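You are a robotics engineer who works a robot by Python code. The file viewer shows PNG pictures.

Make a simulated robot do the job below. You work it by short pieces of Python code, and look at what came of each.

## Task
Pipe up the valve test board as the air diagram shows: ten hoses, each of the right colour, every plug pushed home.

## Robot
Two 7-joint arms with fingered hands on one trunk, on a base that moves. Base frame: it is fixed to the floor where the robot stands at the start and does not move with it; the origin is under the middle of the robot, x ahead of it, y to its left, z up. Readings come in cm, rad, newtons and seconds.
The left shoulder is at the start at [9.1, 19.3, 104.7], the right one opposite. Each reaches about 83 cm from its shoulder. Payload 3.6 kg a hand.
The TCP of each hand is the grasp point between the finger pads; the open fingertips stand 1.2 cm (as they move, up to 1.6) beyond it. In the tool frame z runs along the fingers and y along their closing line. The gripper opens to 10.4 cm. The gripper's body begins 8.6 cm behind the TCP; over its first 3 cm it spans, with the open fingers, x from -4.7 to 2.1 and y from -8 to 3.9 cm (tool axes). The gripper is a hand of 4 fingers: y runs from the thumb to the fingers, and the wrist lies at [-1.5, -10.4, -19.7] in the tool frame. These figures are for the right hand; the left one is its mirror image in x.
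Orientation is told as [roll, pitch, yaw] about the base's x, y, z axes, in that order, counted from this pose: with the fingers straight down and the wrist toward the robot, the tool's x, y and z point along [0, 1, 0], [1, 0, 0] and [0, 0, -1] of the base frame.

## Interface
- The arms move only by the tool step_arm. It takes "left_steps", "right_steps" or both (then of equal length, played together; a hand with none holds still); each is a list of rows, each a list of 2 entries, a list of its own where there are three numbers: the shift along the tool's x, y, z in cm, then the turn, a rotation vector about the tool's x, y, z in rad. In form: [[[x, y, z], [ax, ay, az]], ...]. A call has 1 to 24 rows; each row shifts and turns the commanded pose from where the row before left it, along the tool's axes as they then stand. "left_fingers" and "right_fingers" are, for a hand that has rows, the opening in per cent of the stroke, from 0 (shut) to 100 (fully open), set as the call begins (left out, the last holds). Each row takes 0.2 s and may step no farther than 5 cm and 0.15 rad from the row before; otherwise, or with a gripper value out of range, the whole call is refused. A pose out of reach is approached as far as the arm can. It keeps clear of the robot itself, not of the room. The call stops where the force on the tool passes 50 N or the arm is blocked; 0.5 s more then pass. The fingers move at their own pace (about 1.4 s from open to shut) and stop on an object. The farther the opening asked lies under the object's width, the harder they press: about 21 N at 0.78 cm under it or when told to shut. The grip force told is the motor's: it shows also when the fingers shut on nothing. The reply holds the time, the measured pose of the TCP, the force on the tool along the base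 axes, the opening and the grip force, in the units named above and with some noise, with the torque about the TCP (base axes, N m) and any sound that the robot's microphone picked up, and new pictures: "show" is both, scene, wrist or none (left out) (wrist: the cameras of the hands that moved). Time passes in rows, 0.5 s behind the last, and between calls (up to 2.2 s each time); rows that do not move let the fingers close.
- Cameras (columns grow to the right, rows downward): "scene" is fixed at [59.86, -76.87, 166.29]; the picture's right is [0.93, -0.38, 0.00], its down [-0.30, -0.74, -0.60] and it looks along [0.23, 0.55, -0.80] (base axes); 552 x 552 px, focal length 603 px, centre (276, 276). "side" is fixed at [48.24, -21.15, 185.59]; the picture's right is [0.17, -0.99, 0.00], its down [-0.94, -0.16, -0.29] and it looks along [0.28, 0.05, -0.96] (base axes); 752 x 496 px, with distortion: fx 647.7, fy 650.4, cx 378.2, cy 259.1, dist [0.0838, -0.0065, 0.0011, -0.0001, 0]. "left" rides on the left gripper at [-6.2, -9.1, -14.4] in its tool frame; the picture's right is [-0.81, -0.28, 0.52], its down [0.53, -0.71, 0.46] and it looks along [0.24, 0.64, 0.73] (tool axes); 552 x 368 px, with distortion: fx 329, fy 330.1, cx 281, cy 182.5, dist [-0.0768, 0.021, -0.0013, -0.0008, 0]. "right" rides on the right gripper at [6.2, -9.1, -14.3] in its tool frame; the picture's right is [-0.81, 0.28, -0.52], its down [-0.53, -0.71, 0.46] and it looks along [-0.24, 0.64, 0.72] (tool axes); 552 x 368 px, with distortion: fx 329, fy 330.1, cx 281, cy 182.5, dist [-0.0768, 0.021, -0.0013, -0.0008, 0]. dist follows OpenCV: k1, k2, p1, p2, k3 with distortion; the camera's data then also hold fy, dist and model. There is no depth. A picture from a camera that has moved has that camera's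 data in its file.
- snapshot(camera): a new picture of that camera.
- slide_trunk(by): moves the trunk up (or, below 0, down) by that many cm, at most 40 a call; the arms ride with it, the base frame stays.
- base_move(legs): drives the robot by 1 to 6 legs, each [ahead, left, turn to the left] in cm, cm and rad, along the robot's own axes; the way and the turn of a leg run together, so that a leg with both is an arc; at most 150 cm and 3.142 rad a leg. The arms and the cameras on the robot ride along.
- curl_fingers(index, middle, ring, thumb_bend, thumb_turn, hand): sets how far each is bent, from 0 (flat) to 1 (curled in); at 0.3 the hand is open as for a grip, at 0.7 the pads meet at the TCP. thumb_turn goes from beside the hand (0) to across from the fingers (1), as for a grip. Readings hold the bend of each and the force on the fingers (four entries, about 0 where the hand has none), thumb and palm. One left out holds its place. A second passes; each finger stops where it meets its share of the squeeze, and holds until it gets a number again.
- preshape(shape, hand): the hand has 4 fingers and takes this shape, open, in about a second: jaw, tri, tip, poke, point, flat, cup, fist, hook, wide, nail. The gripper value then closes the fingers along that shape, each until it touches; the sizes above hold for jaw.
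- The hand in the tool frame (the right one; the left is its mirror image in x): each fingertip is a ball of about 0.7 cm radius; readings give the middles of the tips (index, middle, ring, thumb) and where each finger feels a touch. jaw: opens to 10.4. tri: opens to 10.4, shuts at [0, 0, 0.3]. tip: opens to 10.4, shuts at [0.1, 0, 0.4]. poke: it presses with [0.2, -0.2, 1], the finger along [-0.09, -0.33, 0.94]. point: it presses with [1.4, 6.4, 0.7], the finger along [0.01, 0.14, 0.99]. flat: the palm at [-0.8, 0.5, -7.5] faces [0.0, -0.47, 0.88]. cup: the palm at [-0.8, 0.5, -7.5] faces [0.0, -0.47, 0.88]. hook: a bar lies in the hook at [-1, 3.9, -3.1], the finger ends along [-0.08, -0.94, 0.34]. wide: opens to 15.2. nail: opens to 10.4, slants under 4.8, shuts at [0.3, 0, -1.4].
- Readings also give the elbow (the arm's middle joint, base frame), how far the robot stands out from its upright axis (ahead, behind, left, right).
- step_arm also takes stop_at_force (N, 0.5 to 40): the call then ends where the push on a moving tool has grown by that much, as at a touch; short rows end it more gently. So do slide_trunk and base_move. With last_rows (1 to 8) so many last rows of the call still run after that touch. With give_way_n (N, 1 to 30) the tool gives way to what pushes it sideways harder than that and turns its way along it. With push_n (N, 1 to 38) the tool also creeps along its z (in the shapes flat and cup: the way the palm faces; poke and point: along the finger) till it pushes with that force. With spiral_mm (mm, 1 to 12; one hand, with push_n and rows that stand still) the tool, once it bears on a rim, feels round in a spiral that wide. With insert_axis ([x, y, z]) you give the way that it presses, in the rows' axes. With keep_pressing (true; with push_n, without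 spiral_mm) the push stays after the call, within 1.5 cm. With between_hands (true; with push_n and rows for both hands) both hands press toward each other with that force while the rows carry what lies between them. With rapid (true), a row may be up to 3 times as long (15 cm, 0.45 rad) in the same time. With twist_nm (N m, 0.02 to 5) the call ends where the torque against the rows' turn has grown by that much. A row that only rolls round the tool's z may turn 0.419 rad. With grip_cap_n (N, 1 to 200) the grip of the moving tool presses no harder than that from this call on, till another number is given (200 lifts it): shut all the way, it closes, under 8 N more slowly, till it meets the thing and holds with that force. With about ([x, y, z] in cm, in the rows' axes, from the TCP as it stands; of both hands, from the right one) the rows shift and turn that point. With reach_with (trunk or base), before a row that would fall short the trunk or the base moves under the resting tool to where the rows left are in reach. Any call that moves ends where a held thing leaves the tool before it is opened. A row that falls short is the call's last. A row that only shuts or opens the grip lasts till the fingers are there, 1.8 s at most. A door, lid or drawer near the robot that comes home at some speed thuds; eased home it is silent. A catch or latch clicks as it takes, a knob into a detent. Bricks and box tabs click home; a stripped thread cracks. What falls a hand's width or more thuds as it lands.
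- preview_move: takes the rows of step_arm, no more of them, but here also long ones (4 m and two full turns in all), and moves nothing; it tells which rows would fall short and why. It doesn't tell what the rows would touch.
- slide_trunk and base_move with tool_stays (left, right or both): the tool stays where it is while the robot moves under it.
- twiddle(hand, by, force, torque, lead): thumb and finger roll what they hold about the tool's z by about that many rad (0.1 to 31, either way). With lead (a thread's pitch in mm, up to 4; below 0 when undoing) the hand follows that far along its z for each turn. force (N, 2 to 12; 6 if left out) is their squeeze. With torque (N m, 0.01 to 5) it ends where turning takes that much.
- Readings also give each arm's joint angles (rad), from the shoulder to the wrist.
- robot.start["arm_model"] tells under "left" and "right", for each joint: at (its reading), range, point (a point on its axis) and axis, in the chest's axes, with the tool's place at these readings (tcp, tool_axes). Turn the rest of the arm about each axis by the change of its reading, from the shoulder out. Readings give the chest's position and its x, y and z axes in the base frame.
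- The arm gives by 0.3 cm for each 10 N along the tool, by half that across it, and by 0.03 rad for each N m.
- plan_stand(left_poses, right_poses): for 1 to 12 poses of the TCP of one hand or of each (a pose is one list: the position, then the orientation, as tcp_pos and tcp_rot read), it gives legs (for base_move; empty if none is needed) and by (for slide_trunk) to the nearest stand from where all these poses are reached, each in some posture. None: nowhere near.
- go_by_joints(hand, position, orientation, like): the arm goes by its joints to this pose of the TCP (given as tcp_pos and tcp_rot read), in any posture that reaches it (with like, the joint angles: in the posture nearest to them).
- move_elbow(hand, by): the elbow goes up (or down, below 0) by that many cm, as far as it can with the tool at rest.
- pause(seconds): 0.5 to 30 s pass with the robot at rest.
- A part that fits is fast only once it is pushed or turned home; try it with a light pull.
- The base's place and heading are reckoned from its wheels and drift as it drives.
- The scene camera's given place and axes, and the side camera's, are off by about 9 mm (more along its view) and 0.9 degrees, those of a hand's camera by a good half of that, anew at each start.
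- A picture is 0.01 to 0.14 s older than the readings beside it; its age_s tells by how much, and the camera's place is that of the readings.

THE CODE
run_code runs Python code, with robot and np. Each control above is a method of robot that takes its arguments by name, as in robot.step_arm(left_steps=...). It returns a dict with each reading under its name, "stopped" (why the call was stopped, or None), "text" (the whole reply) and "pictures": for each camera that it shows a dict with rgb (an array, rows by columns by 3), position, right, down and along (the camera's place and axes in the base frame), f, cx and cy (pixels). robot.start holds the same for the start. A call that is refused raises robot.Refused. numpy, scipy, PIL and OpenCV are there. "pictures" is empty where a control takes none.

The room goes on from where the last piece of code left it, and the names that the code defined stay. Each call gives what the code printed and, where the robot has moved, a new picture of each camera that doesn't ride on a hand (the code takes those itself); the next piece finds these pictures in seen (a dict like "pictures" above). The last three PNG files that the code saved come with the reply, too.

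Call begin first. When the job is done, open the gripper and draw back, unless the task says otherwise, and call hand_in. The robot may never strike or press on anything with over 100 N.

Request:
begin()

```text
The code runs in /workdir/runs/start0.
t: 0.0
left_tcp_pos: [57.56, 8.36, 106.48]
left_tcp_rot: [0.0, -0.001, 0.0]
left_force: [-0.6, -0.4, -0.5]
left_moment: [-0.02, -0.02, 0.02]
left_grip_width: 10.41
left_grasp_force: 0.0
left_shape: jaw
left_bend: [0.3, 0.3, 0.3, 0.3, 0.97]
left_finger forces: [0.0, 0.1, 0.0, 0.0, 0.1, 0.0]
left_fingertips: [[-0.55, 5.86, 0.32], [1.1, 5.9, 0.37], [2.84, 6.05, 0.01], [-0.02, -5.92, 0.22]]
left_joint angles: [2.185, 0.398, -0.817, 1.667, 0.958, -2.011, 0.897]
left_elbow: [38.64, 29.2, 106.42]
right_tcp_pos: [51.76, -30.69, 102.58]
right_tcp_rot: [0.001, 0.0, 0.0]
right_force: [-0.5, 0.7, -0.1]
right_moment: [0.04, 0.0, 0.02]
right_grip_width: 10.34
right_grasp_force: 0.1
right_shape: jaw
right_bend: [0.3, 0.3, 0.3, 0.3, 0.97]
right_finger forces: [0.0, 0.0, 0.0, 0.0, 0.1, 0.1]
right_fingertips: [[0.52, 5.79, 0.29], [-1.17, 5.9, 0.38], [-2.71, 5.87, 0.01], [-0.01, -5.93, 0.23]]
right_joint angles: [0.401, 2.128, 0.461, 1.93, 1.77, -1.014, 0.658]
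right_elbow: [15.53, -44.98, 121.36]
trunk travel left (down, up): [-27.5, 26.1]
robot x, y, heading: [0.24, -0.44, 0.0]
stands out: [65.2, 28.8, 36.9, 52.9]
chest position: [7.47, -0.09, 105.91]
chest axes: [[0.8142, 0.0, -0.5806], [0.0, 1.0, 0.0], [0.5806, 0.0, 0.8142]]
at 0 s; pictures: scene, side
```

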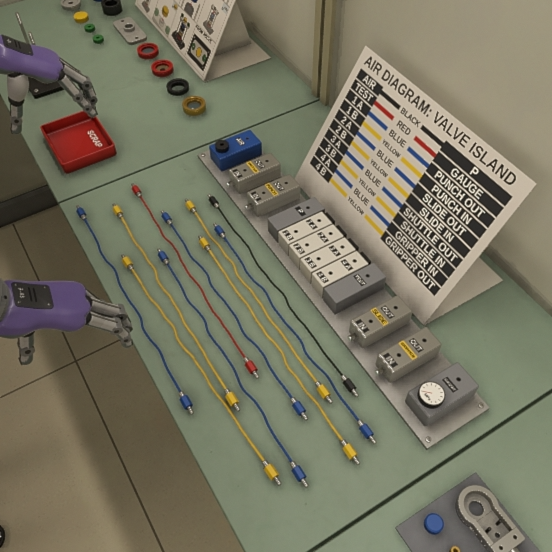

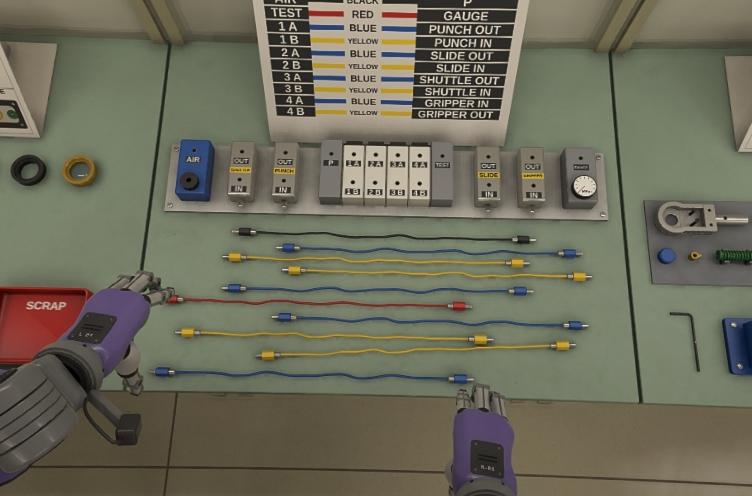

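```python
import numpy as np, cv2, json
from PIL import Image
print(robot.start.keys())
for k,v in robot.start.items():
    if k not in('pictures','text'): print(k,v)
for c,p in robot.start['pictures'].items():
    print(c,{k:v for k,v in p.items() if k!='rgb'})
im=Image.fromarray(robot.start['pictures']['side']['rgb'])
im.crop((140,110,640,410)).resize((1750,1050),Image.LANCZOS).save('a.png')
im=Image.fromarray(robot.start['pictures']['scene']['rgb'])
im.resize((1380,1380),Image.LANCZOS).save('b.png')
print([m for m in dir(robot) if not m.startswith('_')])
```

```text
dict_keys(['stopped', 'text', 't', 'left_tcp_pos', 'left_tcp_rot', 'left_force', 'left_moment', 'left_grip_width', 'left_grasp_force', 'left_shape', 'left_bend', 'left_finger forces', 'left_fingertips', 'left_joint angles', 'left_elbow', 'right_tcp_pos', 'right_tcp_rot', 'right_force', 'right_moment', 'right_grip_width', 'right_grasp_force', 'right_shape', 'right_bend', 'right_finger forces', 'right_fingertips', 'right_joint angles', 'right_elbow', 'trunk travel left (down, up)', 'robot x, y, heading', 'stands out', 'chest position', 'chest axes', 'pictures', 'arm_model'])
stopped None
t 0.0
left_tcp_pos [57.56, 8.36, 106.48]
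left_tcp_rot [0.0, -0.001, 0.0]
left_force [-0.6, -0.4, -0.5]
left_moment [-0.02, -0.02, 0.02]
left_grip_width 10.41
left_grasp_force 0.0
left_shape jaw
left_bend [0.3, 0.3, 0.3, 0.3, 0.97]
left_finger forces [0.0, 0.1, 0.0, 0.0, 0.1, 0.0]
left_fingertips [[-0.55, 5.86, 0.32], [1.1, 5.9, 0.37], [2.84, 6.05, 0.01], [-0.02, -5.92, 0.22]]
left_joint angles [2.185, 0.398, -0.817, 1.667, 0.958, -2.011, 0.897]
left_elbow [38.64, 29.2, 106.42]
right_tcp_pos [51.76, -30.69, 102.58]
right_tcp_rot [0.001, 0.0, 0.0]
right_force [-0.5, 0.7, -0.1]
right_moment [0.04, 0.0, 0.02]
right_grip_width 10.34
right_grasp_force 0.1
right_shape jaw
right_bend [0.3, 0.3, 0.3, 0.3, 0.97]
right_finger forces [0.0, 0.0, 0.0, 0.0, 0.1, 0.1]
right_fingertips [[0.52, 5.79, 0.29], [-1.17, 5.9, 0.38], [-2.71, 5.87, 0.01], [-0.01, -5.93, 0.23]]
right_joint angles [0.401, 2.128, 0.461, 1.93, 1.77, -1.014, 0.658]
right_elbow [15.53, -44.98, 121.36]
trunk travel left (down, up) [-27.5, 26.1]
robot x, y, heading [0.24, -0.44, 0.0]
stands out [65.2, 28.8, 36.9, 52.9]
chest position [7.47, -0.09, 105.91]
chest axes [[0.8142, 0.0, -0.5806], [0.0, 1.0, 0.0], [0.5806, 0.0, 0.8142]]
arm_model {'left': {'at': [2.1848, 0.39741, -0.81734, 1.66609, 0.95836, -2.0101, 0.89623], 'range': [[-1.15192, 2.96706], [-0.40143, 2.56563], [-2.56563, 2.56563], [0.03491, 2.51327], [-2.86234, 2.86234], [-2.00713, 2.00713], [-3.00197, 3.00197]], 'point': [[2.0, 12.46, 0.0], [2.0, 19.26, 0.0], [9.05, 22.88, 4.97], [25.04, 29.38, 18.68], [25.02, 23.8, 26.58], [20.43, 9.97, 39.66], [25.67, 9.97, 38.0]], 'axis': [[0.0, -1.0, 0.0], [-0.5761, 0.0, 0.8174], [-0.7536, -0.3871, -0.5312], [0.6366, -0.6309, -0.4435], [0.2345, 0.7062, -0.668], [-0.2351, -0.6256, -0.7439], [-0.9534, -0.0003, 0.3016]], 'slides': [False, False, False, False, False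, False, False], 'tcp': [40.37, 8.48, 29.65], 'tool_axes': [[-0.0007, 1.0, -0.0012], [0.8147, 0.0012, 0.5799], [0.5799, -0.0006, -0.8147]]}, 'right': {'at': [0.40212, 2.12773, 0.46077, 1.93068, 1.77046, -1.01386, 0.65747], 'range': [[-1.15192, 2.96706], [-0.40143, 2.56563], [-2.56563, 2.56563], [0.03491, 2.51327], [-2.86234, 2.86234], [-2.00713, 2.00713], [-3.00197, 3.00197]], 'point': [[2.0, -12.46, 0.0], [2.0, -19.26, 0.0], [0.06, -27.21, 4.55], [-2.48, -45.06, 17.21], [4.15, -42.35, 23.7], [17.98, -32.19, 33.14], [23.23, -32.19, 31.48]], 'axis': [[0.0, -1.0, 0.0], [-0.9202, 0.0, -0.3914], [-0.2069, -0.8489, 0.4864], [-0.7068, 0.4735, 0.5256], [0.706, 0.5189, 0.4819], [0.1839, -0.7915, 0.5828], [0.9537, 0.0002, -0.3006]], 'slides': [False, False, False, False, False, False, False], 'tcp': [37.94, -30.69, 23.14], 'tool_axes': [[-0.0002, 1.0, 0.0001], [0.8141, 0.0001, 0.5808], [0.5808, 0.0002, -0.8141]]}}
scene {'position': array([ 59.86, -76.87, 166.29]), 'right': array([ 0.925 , -0.3799,  0.    ]), 'down': array([-0.3045, -0.7414, -0.598 ]), 'along': array([ 0.2271,  0.5532, -0.8015]), 'f': 602.9, 'cx': 276.0, 'cy': 276.0, 'age_s': 0.116}
right {'position': array([ 42.66, -24.5 , 117.04]), 'right': array([ 0.2763, -0.8101,  0.517 ]), 'down': array([-0.7133, -0.5335, -0.4547]), 'along': array([ 0.6442, -0.2432, -0.7253]), 'f': 329.0, 'cx': 281.0, 'cy': 182.5, 'fy': 330.1, 'dist': array([-0.0768,  0.021 , -0.0013, -0.0008,  0.    ]), 'model': 'radial', 'age_s': 0.124}
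left {'position': array([ 48.41,   2.19, 120.87]), 'right': array([-0.2731, -0.8121, -0.5156]), 'down': array([-0.7161,  0.5296, -0.4548]), 'along': array([ 0.6424,  0.245 , -0.7262]), 'f': 329.0, 'cx': 281.0, 'cy': 182.5, 'fy': 330.1, 'dist': array([-0.0768,  0.021 , -0.0013, -0.0008,  0.    ]), 'model': 'radial', 'age_s': 0.126}
side {'position': array([ 48.24, -21.15, 185.59]), 'right': array([ 0.1675, -0.9859,  0.    ]), 'down': array([-0.9446, -0.1605, -0.2864]), 'along': array([ 0.2824,  0.048 , -0.9581]), 'f': 647.7, 'cx': 378.2, 'cy': 259.1, 'fy': 650.4, 'dist': array([ 0.0838, -0.0065,  0.0011, -0.0001,  0.    ]), 'model': 'radial', 'age_s': 0.12}
['Refused', 'start']
at 0 s; pictures: a.png, b.png
```

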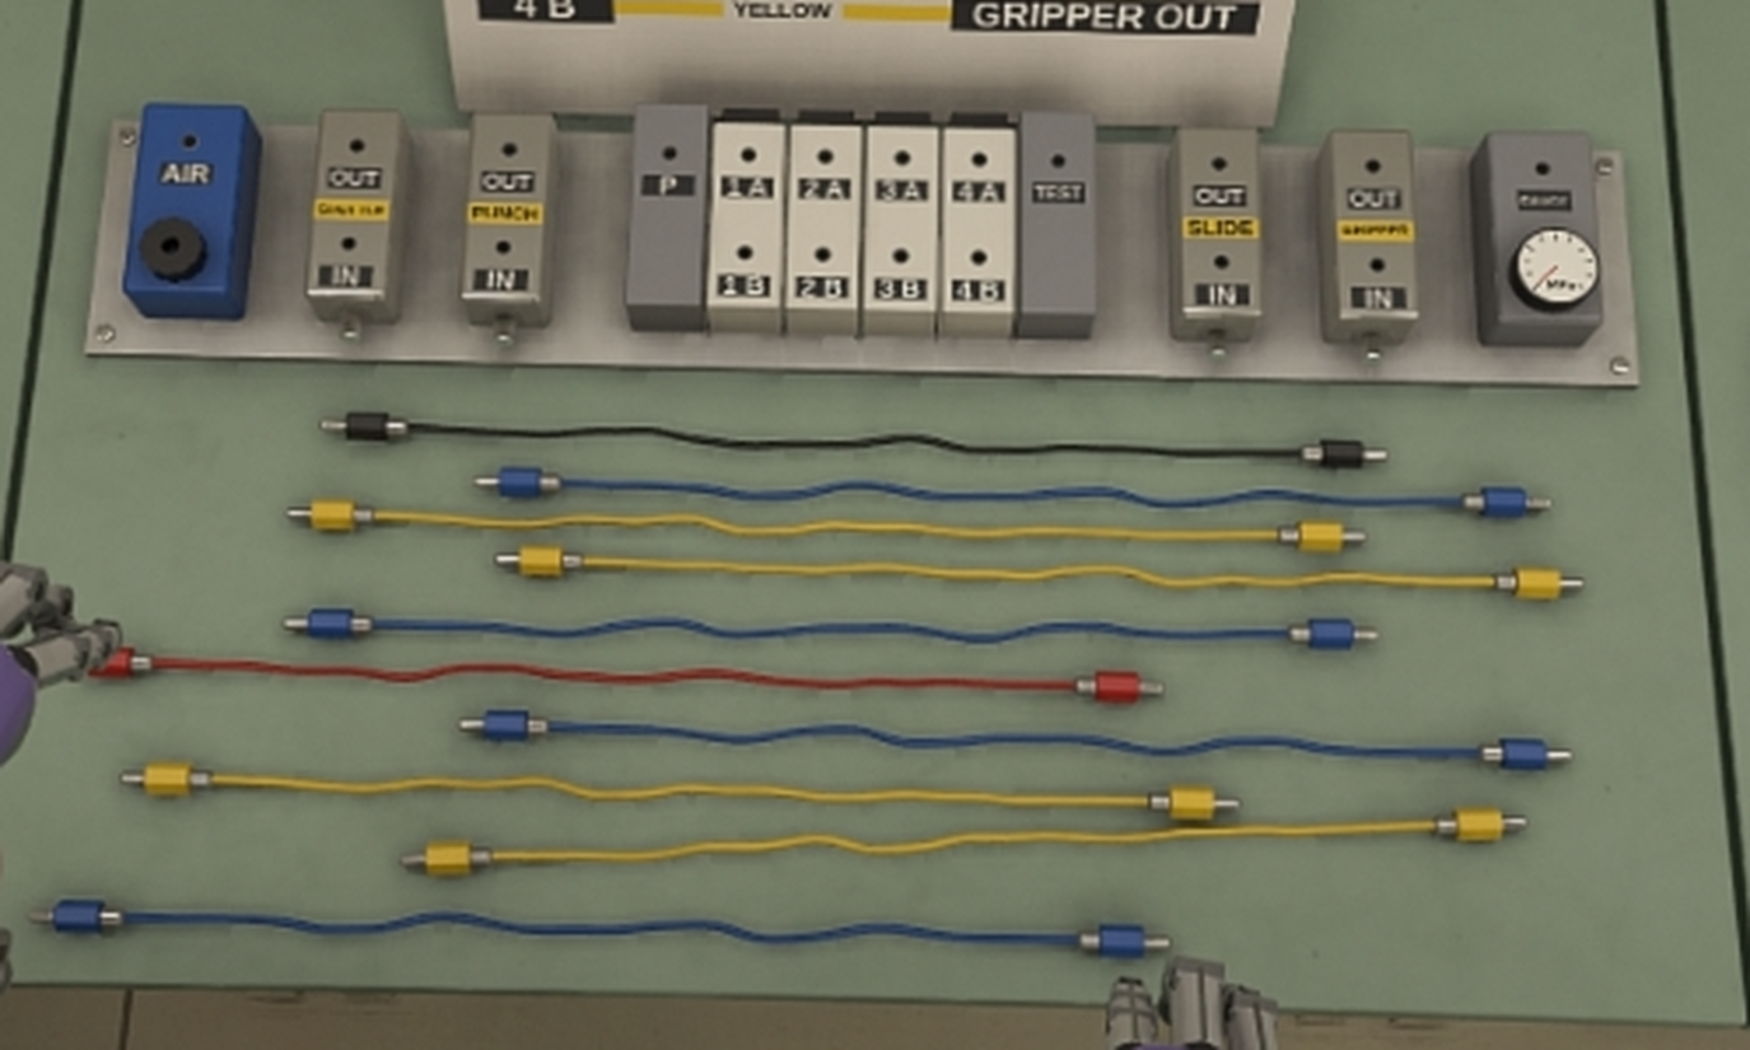

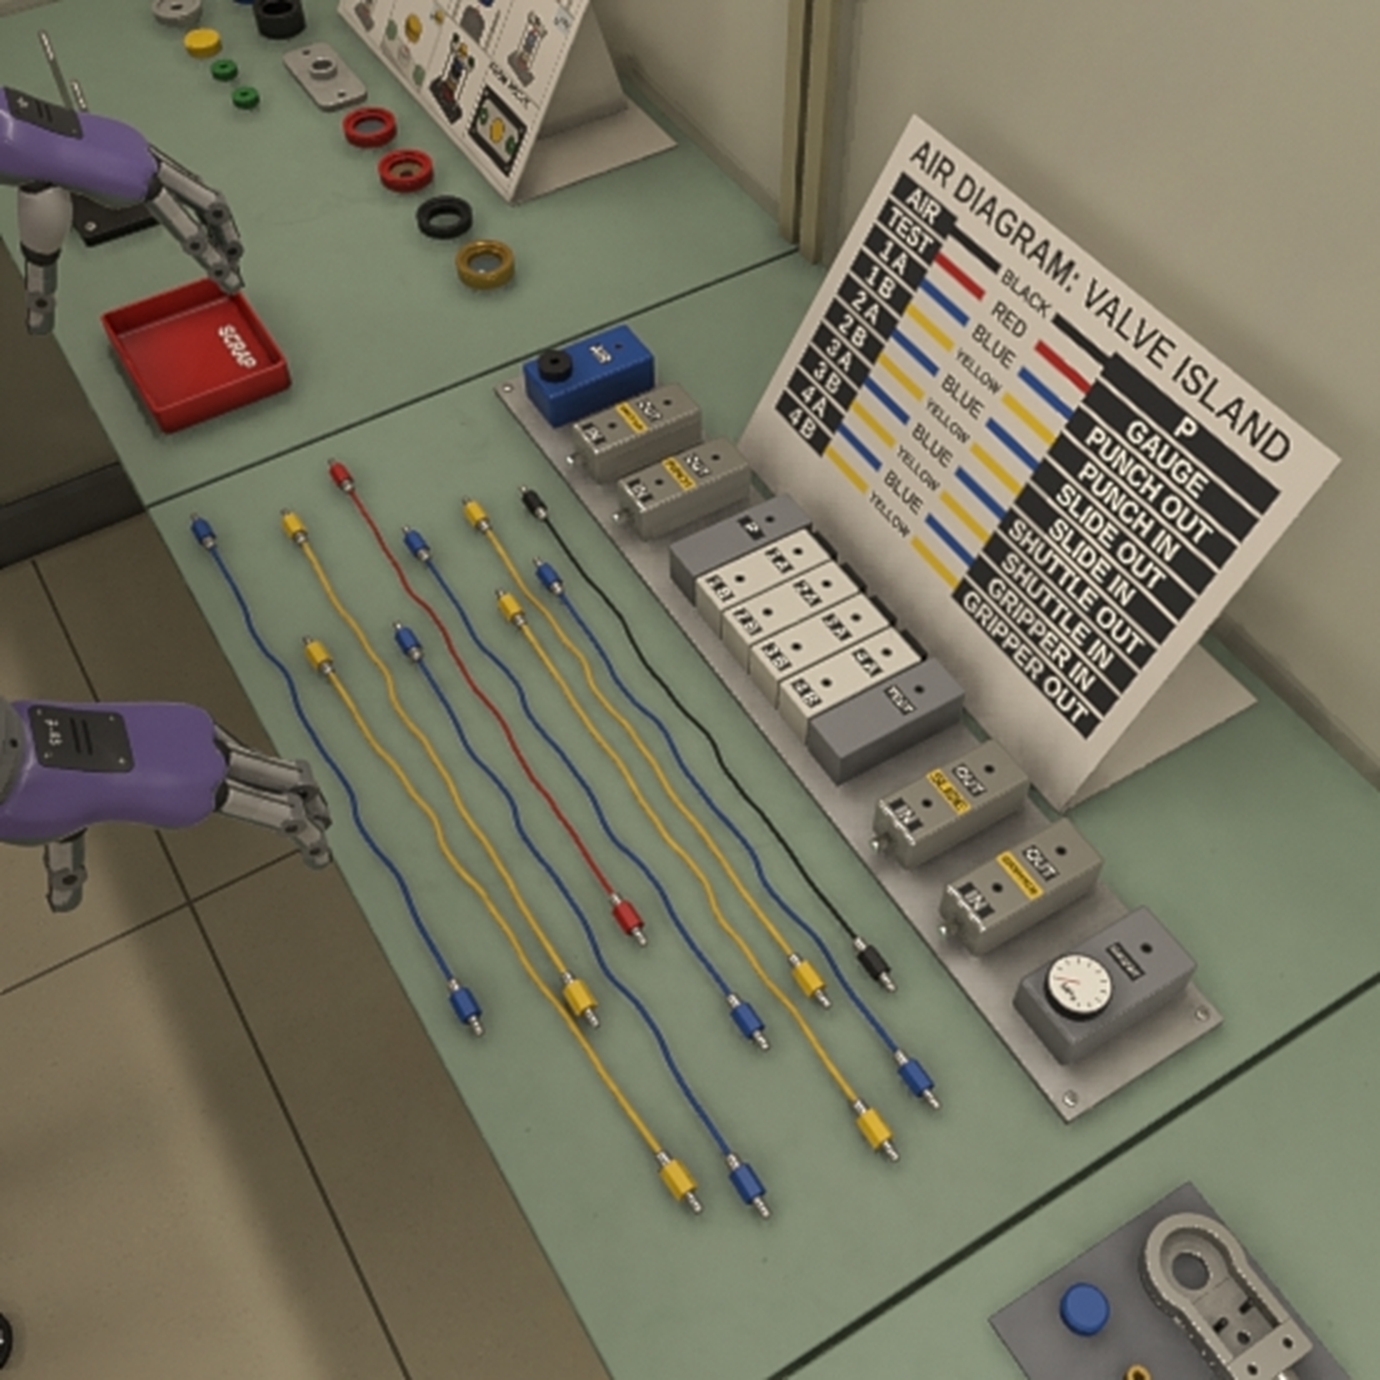

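```python
from scipy.spatial.transform import Rotation as Rot
from scipy.optimize import least_squares
import time
def camK(p):
    return np.array([[p['f'],0,p['cx']],[0,p.get('fy',p['f']),p['cy']],[0,0,1.]]), np.array(p.get('dist',np.zeros(5)),float)
def camR(p): 
    M=np.array([p['right'],p['down'],p['along']],float)
    U,_,Vt=np.linalg.svd(M); return U@Vt
def ray(p,uv):
    K,d=camK(p)
    n=cv2.undistortPoints(np.array(uv,float).reshape(-1,1,2),K,d).reshape(-1,2)[0]
    v=camR(p).T@np.array([n[0],n[1],1.]); return np.array(p['position'],float),v/np.linalg.norm(v)
def proj(p,X):
    K,d=camK(p); X=np.array(X,float).reshape(-1,3)
    Xc=(X-p['position'])@camR(p).T
    uv,_=cv2.projectPoints(Xc,np.zeros(3),np.zeros(3),K,d); return uv.reshape(-1,2)
def tri(rays):
    A=np.zeros((3,3));b=np.zeros(3)
    for o,v in rays:
        M=np.eye(3)-np.outer(v,v);A+=M;b+=M@o
    X=np.linalg.solve(A,b)
    return X,[np.linalg.norm(np.cross(X-o,v)) for o,v in rays]
def onz(p,uv,z):
    o,v=ray(p,uv); return o+v*(z-o[2])/v[2]
S0=robot.start['pictures']
a2=lambda u,v:((u+.5)/3.5-.5+140,(v+.5)/3.5-.5+110)
b2=lambda u,v:((u+.5)/2.5-.5,(v+.5)/2.5-.5)
pts={'AIR':((189,141),(618,346)),'SHo':((357,146),(668,394)),'SHi':((348,243),(611,427)),'PUo':((509,149),(715,458)),'PUi':((503,247),(659,484)),
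'P':((669,153),(769,519)),'1A':((748,154),(797,551)),'1B':((744,253),(739,579)),'2A':((825,156),(826,584)),'2B':((822,254),(767,612)),'3A':((902,158),(855,617)),'3B':((900,256),(796,647)),'4A':((979,159),(886,653)),'4B':((978,257),(826,683)),
'TEST':((1058,161),(919,689)),'SLo':((1219,164),(989,769)),'SLi':((1221,262),(927,803)),'GRo':((1373,166),(1061,851)),'GRi':((1377,265),(997,888)),'GA':((1542,168),(1146,948)),
'kL':((367,426),(533,503)),'kR':((1341,454),(873,962)),'b1L':((519,482),(547,575)),'b1R':((1504,502),(916,1078)),'b4L':((78,916),(203,531)),'b4R':((1122,942),(464,1003)),'y4R':((1481,824),(679,1179)),'y4L':((448,858),(319,654)),
'sc1':((105,332),(507,387)),'sc2':((1620,365),(1070,1099)),'sc3':((1606,166),(1202,1014))}
for k,(a,b) in pts.items():
    X,e=tri([ray(S0['side'],a2(*a)),ray(S0['scene'],b2(*b))]); print(k,X.round(2),np.round(e,2))
Image.fromarray(S0['side']['rgb']).crop((240,0,540,150)).resize((1500,750),Image.LANCZOS).save('a.png')
Image.fromarray(S0['left']['rgb']).resize((1104,736),Image.LANCZOS).save('b.png')
Image.fromarray(S0['right']['rgb']).resize((1104,736),Image.LANCZOS).save('c.png')
```

```text
AIR [93.2  19.73 79.9 ] [0.54 0.54]
SHo [94.16 11.04 81.14] [0.26 0.26]
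SHi [89.17 10.65 79.79] [0.55 0.55]
PUo [95.5   3.71 80.16] [0.49 0.49]
PUi [90.33  2.97 79.86] [0.48 0.48]
P [96.59 -4.36 80.45] [0.43 0.43]
1A [97.15 -8.33 80.59] [0.43 0.43]
1B [91.98 -9.06 80.33] [0.38 0.38]
2A [ 97.74 -12.19  80.58] [0.4 0.4]
2B [ 92.54 -12.93  80.47] [0.36 0.36]
3A [ 98.22 -16.06  80.78] [0.37 0.37]
3B [ 93.09 -16.8   80.52] [0.34 0.34]
4A [ 98.84 -19.9   80.72] [0.37 0.37]
4B [ 93.66 -20.65  80.61] [0.33 0.33]
TEST [ 99.38 -23.83  80.9 ] [0.3 0.3]
SLo [100.51 -31.81  81.07] [0.25 0.25]
SLi [ 95.36 -32.58  80.94] [0.23 0.23]
GRo [101.59 -39.36  81.25] [0.22 0.22]
GRi [ 96.4  -40.14  81.13] [0.2 0.2]
GA [102.75 -47.55  81.45] [0.19 0.19]
kL [81.26  8.69 75.7 ] [0.43 0.43]
kR [ 87.89 -40.16  77.09] [0.14 0.14]
b1L [79.59  0.39 76.12] [0.36 0.36]
b1R [ 86.74 -48.32  77.2 ] [0.09 0.09]
b4L [55.21 16.88 74.69] [0.32 0.32]
b4R [ 62.3  -32.56  76.53] [0.02 0.02]
y4R [ 70.7  -48.57  77.13] [0.02 0.02]
y4L [ 6.079e+01 -4.000e-02  7.543e+01] [0.19 0.19]
sc1 [83.79 22.89 75.82] [0.57 0.57]
sc2 [ 94.69 -53.23  77.67] [0.11 0.11]
sc3 [105.25 -51.63  77.93] [0.17 0.17]
at 0 s; pictures: a.png, b.png, c.png
```

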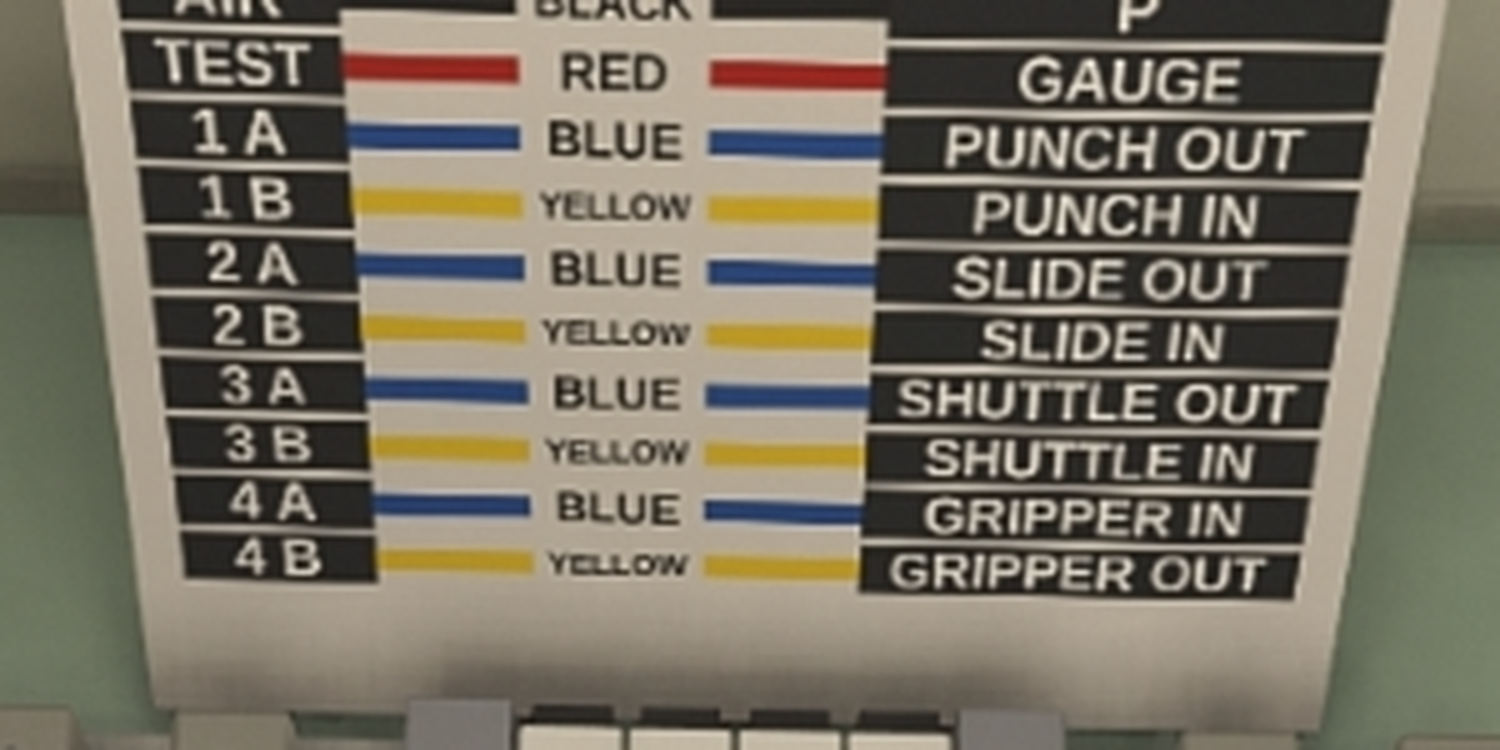

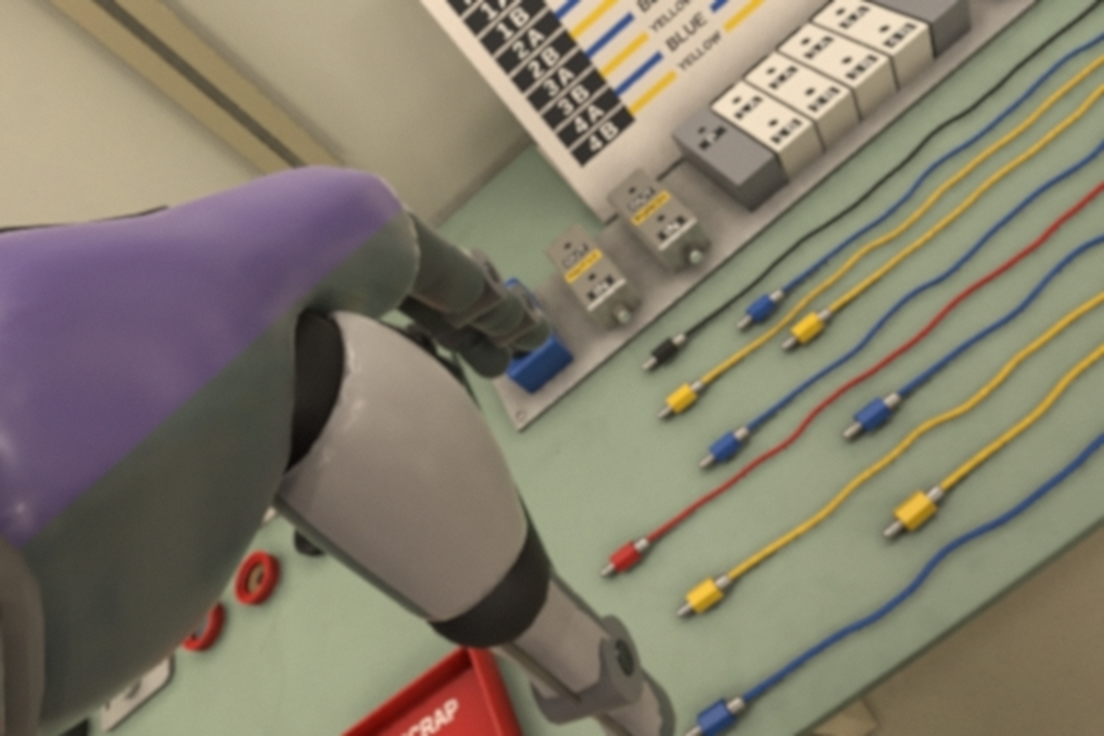

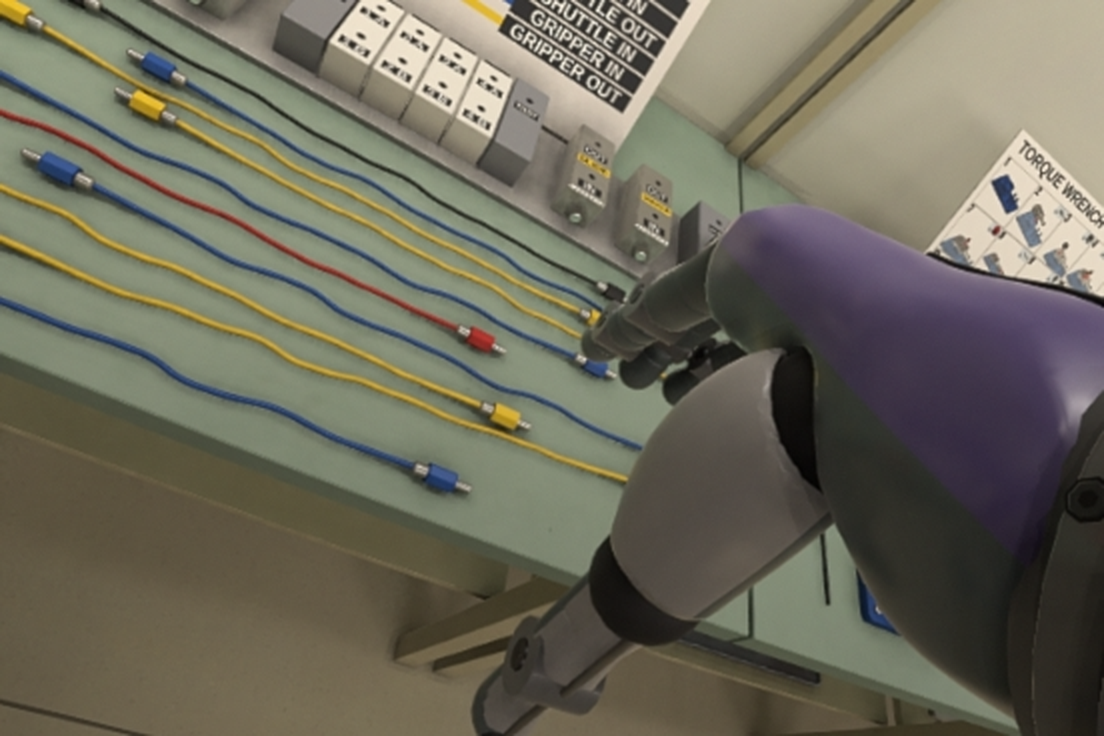

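```python
lib=r'''
import numpy as np, cv2, time, pickle
from PIL import Image, ImageDraw
from scipy.spatial.transform import Rotation as Rot
from scipy.optimize import least_squares
np.set_printoptions(suppress=True,precision=3,linewidth=160)
R0=np.array([[0,1,0],[1,0,0],[0,0,-1.]]).T
def rpy2R(r): return Rot.from_euler('xyz',r).as_matrix()@R0
def R2rpy(R): return Rot.from_matrix(R@R0.T).as_euler('xyz')
def rv(v): return Rot.from_rotvec(np.array(v,float)).as_matrix()
def Rx(a): return rv([a,0,0])
def Ry(a): return rv([0,a,0])
def Rz(a): return rv([0,0,a])
def logR(R): return Rot.from_matrix(R).as_rotvec()
def unit(v): v=np.array(v,float); return v/np.linalg.norm(v)
D=np.pi/180
def call(name,**kw):
    global ST
    r=getattr(robot,name)(**kw)
    if 'right_tcp_pos' in r: ST=r
    if r.get('stopped'): print('  [%s stopped: %s]'%(name,r['stopped']))
    for l in r.get('text','').split('\n'):
        if 'sound' in l.lower() or 'heard' in l.lower(): print('  [',l,']')
    return r
def pose(h,r=None):
    r=r or ST
    return np.array(r[h+'_tcp_pos'],float),rpy2R(r[h+'_tcp_rot'])
def rows_between(p0,R0_,p1,R1,ds=3.0,da=0.12,n=None):
    w=logR(R0_.T@R1)
    if n is None: n=max(1,int(np.ceil(max(np.linalg.norm(p1-p0)/ds,np.linalg.norm(w)/da))))
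    rows=[];R=R0_.copy()
    for i in range(n):
        rows.append([(R.T@(p1-p0)/n).tolist(),(w/n).tolist()]); R=R@rv(w/n)
    return rows
ZR=[[0,0,0],[0,0,0]]
def save(img,name,scale=2,box=None):
    im=Image.fromarray(img['rgb'] if isinstance(img,dict) else img)
    if box: im=im.crop(box)
    im=im.resize((int(im.width*scale),int(im.height*scale)),Image.LANCZOS); im.save(name); return im
def snap(c):
    r=call('snapshot',camera=c); p=dict(r['pictures'][c]); p['cam']=c
    if c in('left','right'): p['tp'],p['tR']=pose(c)
    return p
'''
open('lib.py','w').write(lib); exec(lib)
ST=robot.start
for uv in [(0,985),(900,1003),(1745,1022)]:
    X=onz(S0['side'],a2(*uv),75.5); print(X, Rz(-8.1*D)@X)
t=time.time()
r=call('preshape',shape='tip',hand='right'); print(r['text']); print(time.time()-t)
r=call('step_arm',right_steps=[ZR],right_fingers=20,show='both'); print(r['text']);print(time.time()-t)
save(r['pictures']['right'],'a.png')
r=robot.snapshot(camera='side'); print(r.keys(), r['text'])
save(r['pictures']['side'],'b.png',5,(400,350,580,496))
save(snap('scene'),'c.png',5,(0,250,180,400))
```

```text
[51.804 19.376 75.5  ] [54.017 11.883 75.5  ]
[ 57.853 -22.65   75.5  ] [ 54.084 -30.576  75.5  ]
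[ 63.911 -61.71   75.5  ] [ 54.578 -70.1    75.5  ]
t: 0.9
left_tcp_pos: [57.55, 8.35, 106.48]
left_tcp_rot: [0.0, -0.001, 0.0]
left_force: [-0.3, 0.3, -0.6]
left_moment: [0.03, 0.0, -0.04]
left_grip_width: 10.41
left_grasp_force: 0.0
left_shape: jaw
left_bend: [0.3, 0.3, 0.3, 0.3, 0.97]
left_finger forces: [0.0, 0.0, 0.0, 0.0, 0.1, 0.1]
left_fingertips: [[-0.55, 5.86, 0.32], [1.1, 5.9, 0.37], [2.84, 6.05, 0.01], [-0.02, -5.92, 0.22]]
left_joint angles: [2.185, 0.398, -0.817, 1.667, 0.958, -2.011, 0.897]
left_elbow: [38.64, 29.2, 106.42]
right_tcp_pos: [51.75, -30.69, 102.58]
right_tcp_rot: [0.001, 0.0, 0.0]
right_force: [-0.2, 0.2, 0.7]
right_moment: [0.0, 0.03, 0.01]
right_grip_width: 10.33
right_grasp_force: 0.1
right_shape: tip
right_bend: [0.31, 0.9, 0.92, 0.3, 0.97]
right_finger forces: [0.0, 0.0, 0.1, 0.1, 0.0, 0.0]
right_fingertips: [[0.06, 5.8, 0.33], [-0.87, -0.38, -4.19], [-2.44, -0.71, -5.02], [-0.01, -5.93, 0.23]]
right_joint angles: [0.403, 2.128, 0.461, 1.93, 1.77, -1.014, 0.658]
right_elbow: [15.53, -44.98, 121.36]
trunk travel left (down, up): [-27.5, 26.1]
robot x, y, heading: [0.24, -0.44, 0.0]
stands out: [65.2, 28.8, 36.9, 52.9]
chest position: [7.47, -0.09, 105.91]
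chest axes: [[0.8142, 0.0, -0.5806], [0.0, 1.0, 0.0], [0.5806, 0.0, 0.8142]]
0.7552204132080078
t: 2.9
left_tcp_pos: [57.56, 8.35, 106.48]
left_tcp_rot: [0.0, -0.001, 0.0]
left_force: [0.5, 0.3, 0.6]
left_mean force: [0.08, -0.02, 0.25]
left_moment: [-0.02, -0.01, 0.02]
left_grip_width: 10.41
left_grasp_force: 0.0
left_shape: jaw
left_bend: [0.3, 0.3, 0.3, 0.3, 0.97]
left_finger forces: [0.1, 0.0, 0.0, 0.0, 0.0, 0.0]
left_fingertips: [[-0.55, 5.86, 0.32], [1.1, 5.9, 0.37], [2.84, 6.05, 0.01], [-0.02, -5.92, 0.22]]
left_joint angles: [2.185, 0.398, -0.817, 1.667, 0.958, -2.011, 0.897]
left_elbow: [38.64, 29.2, 106.42]
right_tcp_pos: [51.76, -30.69, 102.58]
right_tcp_rot: [0.001, 0.0, 0.0]
right_force: [0.3, 0.4, -0.7]
right_mean force: [0.02, 0.11, 0.19]
right_moment: [-0.01, 0.01, 0.04]
right_grip_width: 1.96
right_grasp_force: 0.0
right_shape: tip
right_bend: [0.63, 0.93, 0.95, 0.62, 1.0]
right_finger forces: [0.1, 0.0, 0.0, 0.0, 0.0, 0.0]
right_fingertips: [[-0.06, 1.63, 0.35], [-0.85, -0.39, -4.71], [-2.52, -0.73, -5.6], [0.0, -1.8, 0.31]]
right_joint angles: [0.401, 2.128, 0.461, 1.93, 1.77, -1.014, 0.658]
right_elbow: [15.53, -44.98, 121.36]
right joints allow a turn about the tool's z of: [1.92, -2.269]
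trunk travel left (down, up): [-27.5, 26.1]
robot x, y, heading: [0.24, -0.44, 0.0]
stands out: [65.2, 28.8, 36.9, 52.9]
chest position: [7.47, -0.09, 105.91]
chest axes: [[0.8142, 0.0, -0.5806], [0.0, 1.0, 0.0], [0.5806, 0.0, 0.8142]]
4.442495822906494
dict_keys(['stopped', 'text', 'taken', 'pictures']) taken
at 3 s; pictures: scene, side, a.png, b.png, c.png
```

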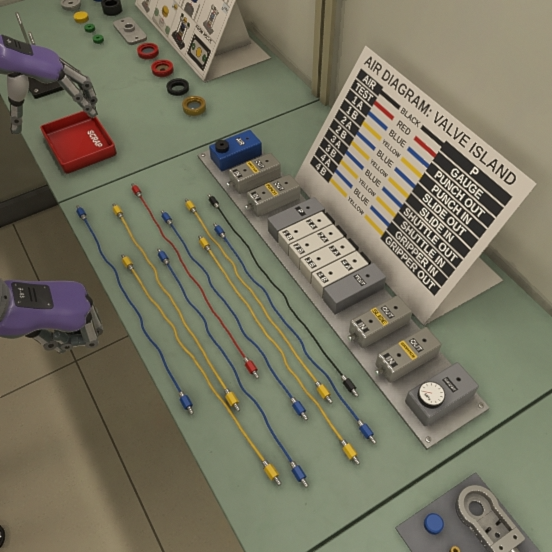

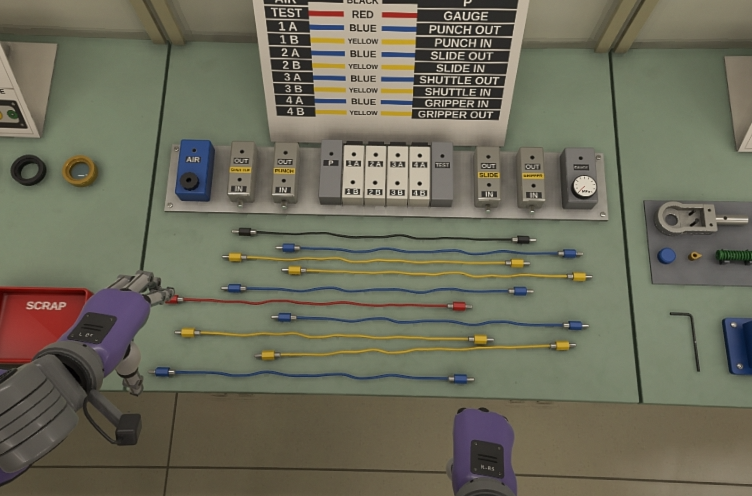

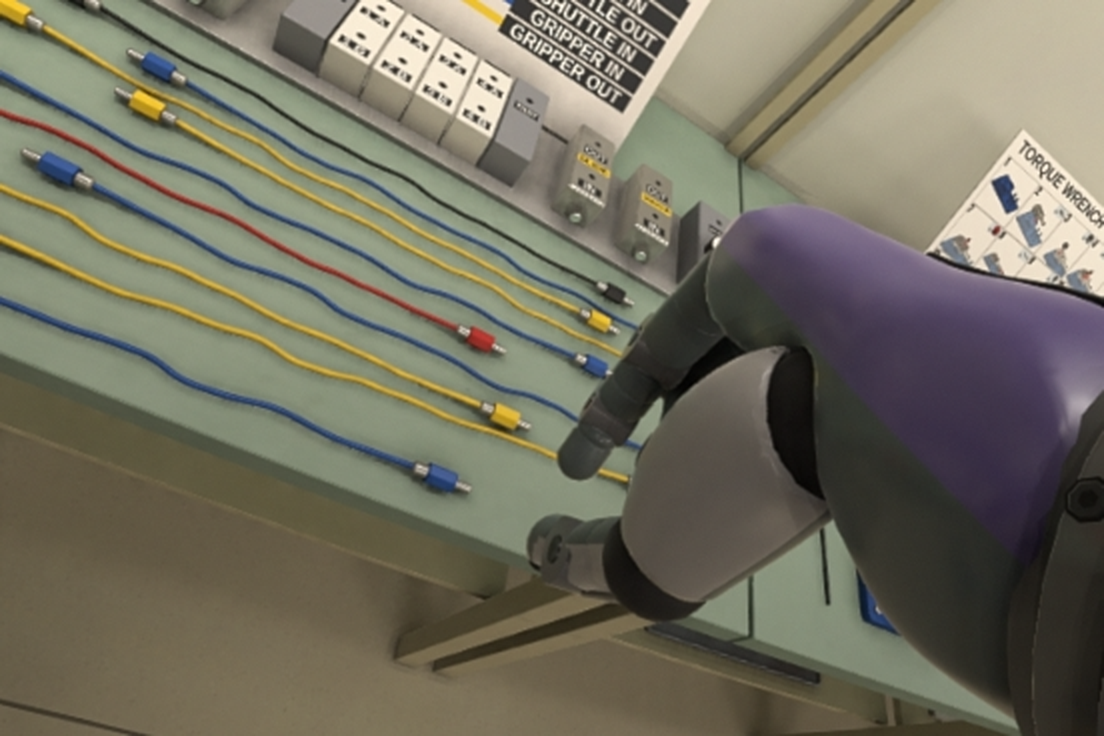

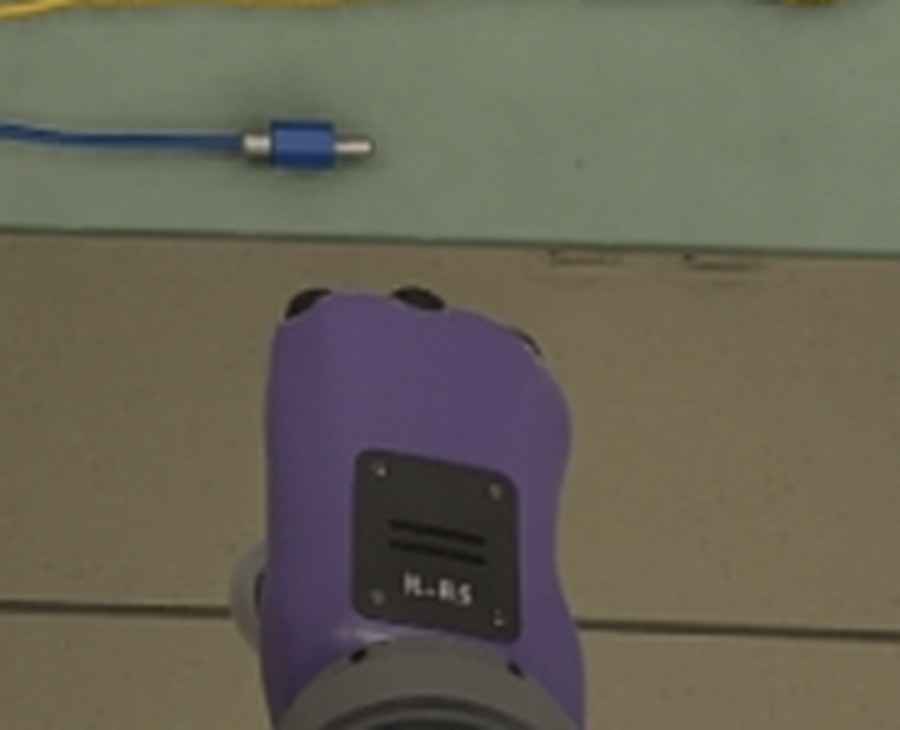

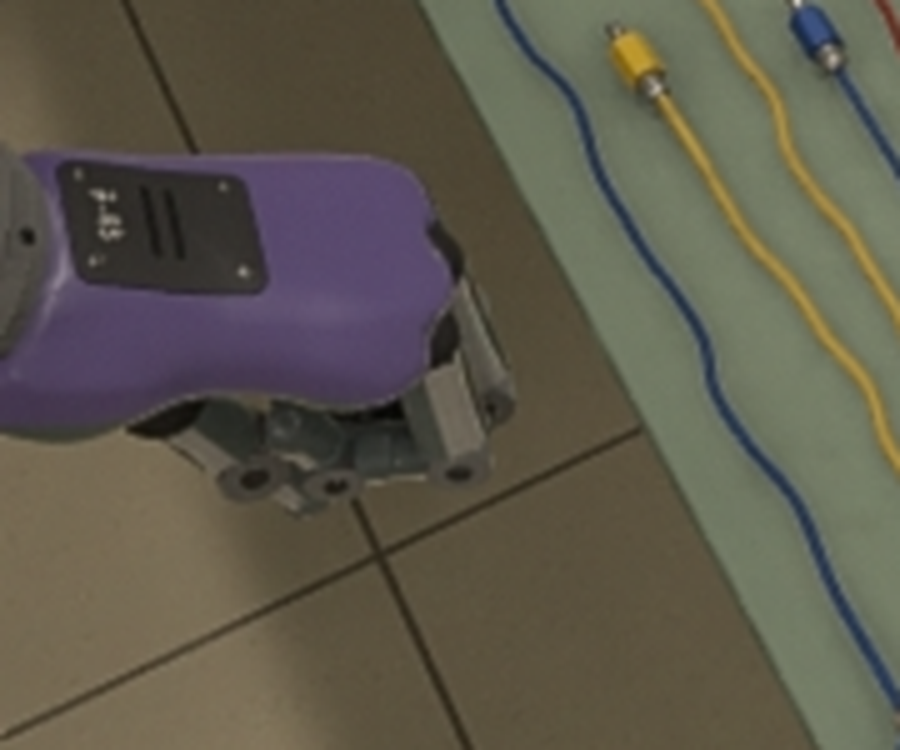

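```python
lib2=r'''
AM=robot.start['arm_model']
class Arm:
    def __init__(s,h):
        m=AM[h]; s.h=h; s.at=np.array(m['at']); s.rng=np.array(m['range']); s.pt=np.array(m['point']); s.ax=np.array([unit(a) for a in m['axis']])
        s.tcp=np.array(m['tcp']); M=np.array(m['tool_axes']).T; U,_,Vt=np.linalg.svd(M); s.R=U@Vt
    def fk(s,q,full=False):
        R=np.eye(3);t=np.zeros(3);P=[];A=[]
        for i in range(7):
            P.append(R@s.pt[i]+t);A.append(R@s.ax[i])
            a=q[i]-s.at[i];k=s.ax[i];K=np.array([[0,-k[2],k[1]],[k[2],0,-k[0]],[-k[1],k[0],0]])
            Ri=np.eye(3)+np.sin(a)*K+(1-np.cos(a))*K@K
            t=t+R@(s.pt[i]-Ri@s.pt[i]);R=R@Ri
        p=R@s.tcp+t;Rt=R@s.R
        return (p,Rt,np.array(P),np.array(A)) if full else (p,Rt)
    def ik(s,p,R,q0,marg=0.08,it=60,qpref=None):
        q=np.array(q0,float);lo=s.rng[:,0]+marg;hi=s.rng[:,1]-marg;q=np.clip(q,lo,hi)
        for k in range(it):
            pp,RR,P,A=s.fk(q,True)
            e=np.r_[(p-pp)/20,logR(R@RR.T)]
            J=np.vstack([np.cross(A,pp-P).T/20,A.T])
            if np.linalg.norm(e)<1e-3 and (qpref is None or k>25): break
            free=np.ones(7,bool)
            for _ in range(3):
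                Jf=J*free
                Jp=Jf.T@np.linalg.inv(Jf@Jf.T+1e-3*np.eye(6))
                dq=Jp@e
                if qpref is not None and k<it-15: dq+=(np.eye(7)-Jp@Jf)@((qpref-q)*free)*0.3
                bad=((q<=lo+1e-9)&(dq<0))|((q>=hi-1e-9)&(dq>0))
                if not (bad&free).any(): break
                free&=~bad
            dq*=free
            m=np.abs(dq).max()
            if m>0.4:dq*=0.4/m
            q=np.clip(q+dq,lo,hi)
        pp,RR=s.fk(q)
        return q,np.linalg.norm(p-pp),np.linalg.norm(logR(R@RR.T))
ARM={h:Arm(h) for h in('left','right')}
def chest(r=None):
    r=r or ST
    M=np.array(r['chest axes']).T;U,_,Vt=np.linalg.svd(M)
    return np.array(r['chest position']),U@Vt
'''
open('lib2.py','w').write(lib2); exec(lib2)
cp,cR=chest()
for h in ARM:
    p,R,P,A=ARM[h].fk(ST[h+'_joint angles'],True); print(cp+cR@p,R2rpy(cR@R)); print(cp+P@cR.T)
    p,R,P,A=ARM[h].fk(np.zeros(7),True); print('zero',p,R,P,A)
B=Rz(8.1*D)
for k,(a,b) in pts.items():
    X,e=tri([ray(S0['side'],a2(*a)),ray(S0['scene'],b2(*b))]); print(k,(B.T@X).round(1))
r=robot.plan_stand(right_poses=[[102.7,-47.5,83,0,0,0.14],[97,-8,83,0,0,0.14],[62,-32,77,0,0,0.14]],left_poses=[[93,19.7,83,0,0,0.14],[98,-16,83,0,0,0.14],[55,17,77,0,0,0.14]]) ; print(r)
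```

```text
[ 57.541   8.423 106.634] [-0.     0.     0.002]
[[  9.098  12.37  104.749]
 [  9.098  19.17  104.749]
 [ 17.722  22.795 104.704]
 [ 38.696  29.308 106.588]
 [ 43.26   23.728 113.036]
 [ 47.104   9.899 126.355]
 [ 50.41    9.903 121.963]]
zero [ -1.527  17.764 -82.039] [[-0.     0.799 -0.602]
 [ 1.     0.    -0.   ]
 [-0.    -0.602 -0.799]] [[  2.     12.46    0.   ]
 [  2.     19.26    0.   ]
 [  2.     19.259  -9.355]
 [  4.913  19.262 -31.204]
 [  2.001  19.258 -40.427]
 [  2.     19.258 -60.009]
 [  2.001  19.255 -65.505]] [[ 0. -1.  0.]
 [ 1.  0. -0.]
 [ 0. -0.  1.]
 [ 0. -1. -0.]
 [-0. -0.  1.]
 [ 0. -1. -0.]
 [-0.  0.  1.]]
[ 51.813 -30.798 102.701] [ 0.     0.    -0.001]
[[  9.098 -12.55  104.749]
 [  9.098 -19.35  104.749]
 [ 10.166 -27.299 109.581]
 [ 15.463 -45.145 121.362]
 [ 24.631 -42.438 122.791]
 [ 41.376 -32.285 122.437]
 [ 44.684 -32.289 118.036]]
zero [ -1.533 -17.771 -82.044] [[ 0.     0.799 -0.602]
 [ 1.    -0.     0.   ]
 [-0.    -0.602 -0.799]] [[  2.    -12.46    0.   ]
 [  2.    -19.26    0.   ]
 [  1.996 -19.257  -9.363]
 [  4.919 -19.255 -31.199]
 [  2.003 -19.264 -40.414]
 [  2.002 -19.268 -60.   ]
 [  1.998 -19.266 -65.506]] [[ 0. -1.  0.]
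 [-1.  0. -0.]
 [ 0.  0. -1.]
 [-0. -1.  0.]
 [ 0. -0. -1.]
 [-0. -1.  0.]
 [ 0. -0. -1.]]
AIR [95.1  6.4 79.9]
SHo [94.8 -2.3 81.1]
SHi [89.8 -2.  79.8]
PUo [95.1 -9.8 80.2]
PUi [89.9 -9.8 79.9]
P [ 95.  -17.9  80.5]
1A [ 95.  -21.9  80.6]
1B [ 89.8 -21.9  80.3]
2A [ 95.  -25.8  80.6]
2B [ 89.8 -25.8  80.5]
3A [ 95.  -29.7  80.8]
3B [ 89.8 -29.7  80.5]
4A [ 95.1 -33.6  80.7]
4B [ 89.8 -33.6  80.6]
TEST [ 95.  -37.6  80.9]
SLo [ 95.  -45.7  81.1]
SLi [ 89.8 -45.7  80.9]
GRo [ 95.  -53.3  81.3]
GRi [ 89.8 -53.3  81.1]
GA [ 95.  -61.6  81.5]
kL [81.7 -2.8 75.7]
kR [ 81.4 -52.1  77.1]
b1L [ 78.9 -10.8  76.1]
b1R [ 79.1 -60.1  77.2]
b4L [57.   8.9 74.7]
b4R [ 57.1 -41.   76.5]
y4R [ 63.2 -58.   77.1]
y4L [60.2 -8.6 75.4]
sc1 [86.2 10.9 75.8]
sc2 [ 86.2 -66.   77.7]
sc3 [ 96.9 -65.9  77.9]
{'stopped': None, 'text': 'legs: [[45.0, -15.0, 0.0]]\nby: 20.0', 'legs': [[45.0, -15.0, 0.0]], 'by': 20.0, 'pictures': {}}
at 3 s; pictures: scene, side
```

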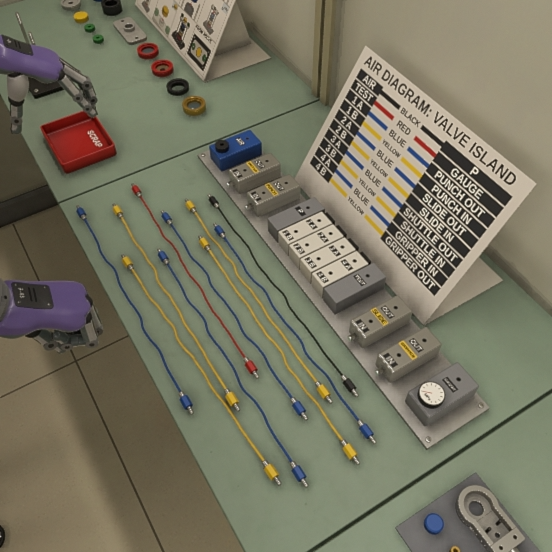

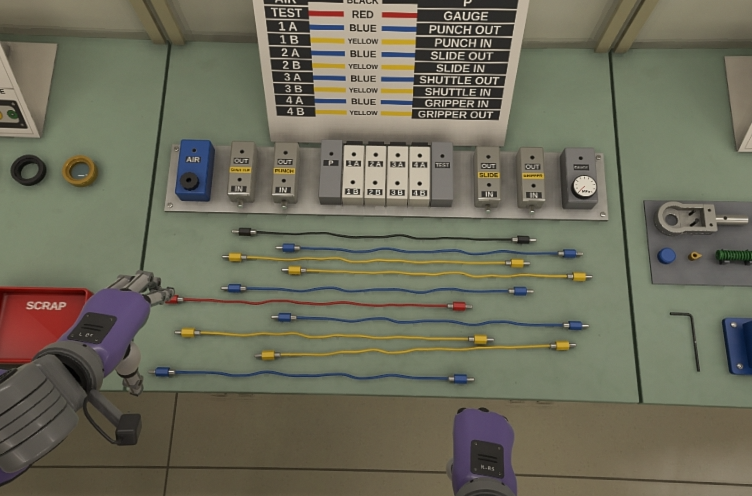

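```python
lib3=r'''
def preview(h,p1,R1,ds=4.0,da=0.14):
    p0,R0_=pose(h); rows=rows_between(p0,R0_,np.array(p1,float),R1,ds,da)
    if len(rows)>24: rows=rows_between(p0,R0_,np.array(p1,float),R1,n=24)
    return robot.preview_move(**{h+'_steps':rows})['text']
def goto(h,p1,R1=None,ds=3.0,da=0.12,n=None,fingers=None,fix=1,**kw):
    p0,R0_=pose(h); p1=np.array(p1,float)
    if R1 is None: R1=R0_
    rows=rows_between(p0,R0_,p1,R1,ds,da,n)
    if fingers is not None: kw[h+'_fingers']=fingers
    while rows:
        r=call('step_arm',**{h+'_steps':rows[:24]},**kw); rows=rows[24:]
        if r['stopped']: return r
    p,R=pose(h); e=np.linalg.norm(p-p1); a=np.linalg.norm(logR(R.T@R1))
    if e>0.3 or a>0.02: print('  goto %s off by %.2f cm %.3f rad'%(h,e,a))
    return r
def show(h):
    print(h,'pos',ST[h+'_tcp_pos'],'rot',ST[h+'_tcp_rot'],'F',ST.get(h+'_mean force',ST[h+'_force']),'w',ST[h+'_grip_width'],'gf',ST[h+'_grasp_force'],'q',ST[h+'_joint angles'])
'''
open('lib3.py','w').write(lib3); exec(lib3)
R1=rpy2R([0.5,0.55,0])
print(preview('right',[42,-30,100],R1))
r=goto('right',[42,-30,100],R1); show('right')
p=snap('right'); save(p,'a.png'); print(p['position'],p['along'])
```

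```text
every row is in reach
right fingertips at the last pose, as now bent (base frame): [[43.2, -29.8, 98.9], [43.6, -33.0, 103.4], [43.3, -34.8, 103.5], [40.4, -29.8, 100.8]]
right pos [42.05, -30.02, 100.07] rot [0.506, 0.552, 0.002] F [-0.5, 0.3, 0.0] w 2.05 gf 0.1 q [0.415, 1.918, 0.414, 1.798, 2.269, -1.396, 0.63]
[ 42.44 -31.52 118.18] [ 0.156  0.136 -0.978]
at 5 s; pictures: scene, side, a.png
```

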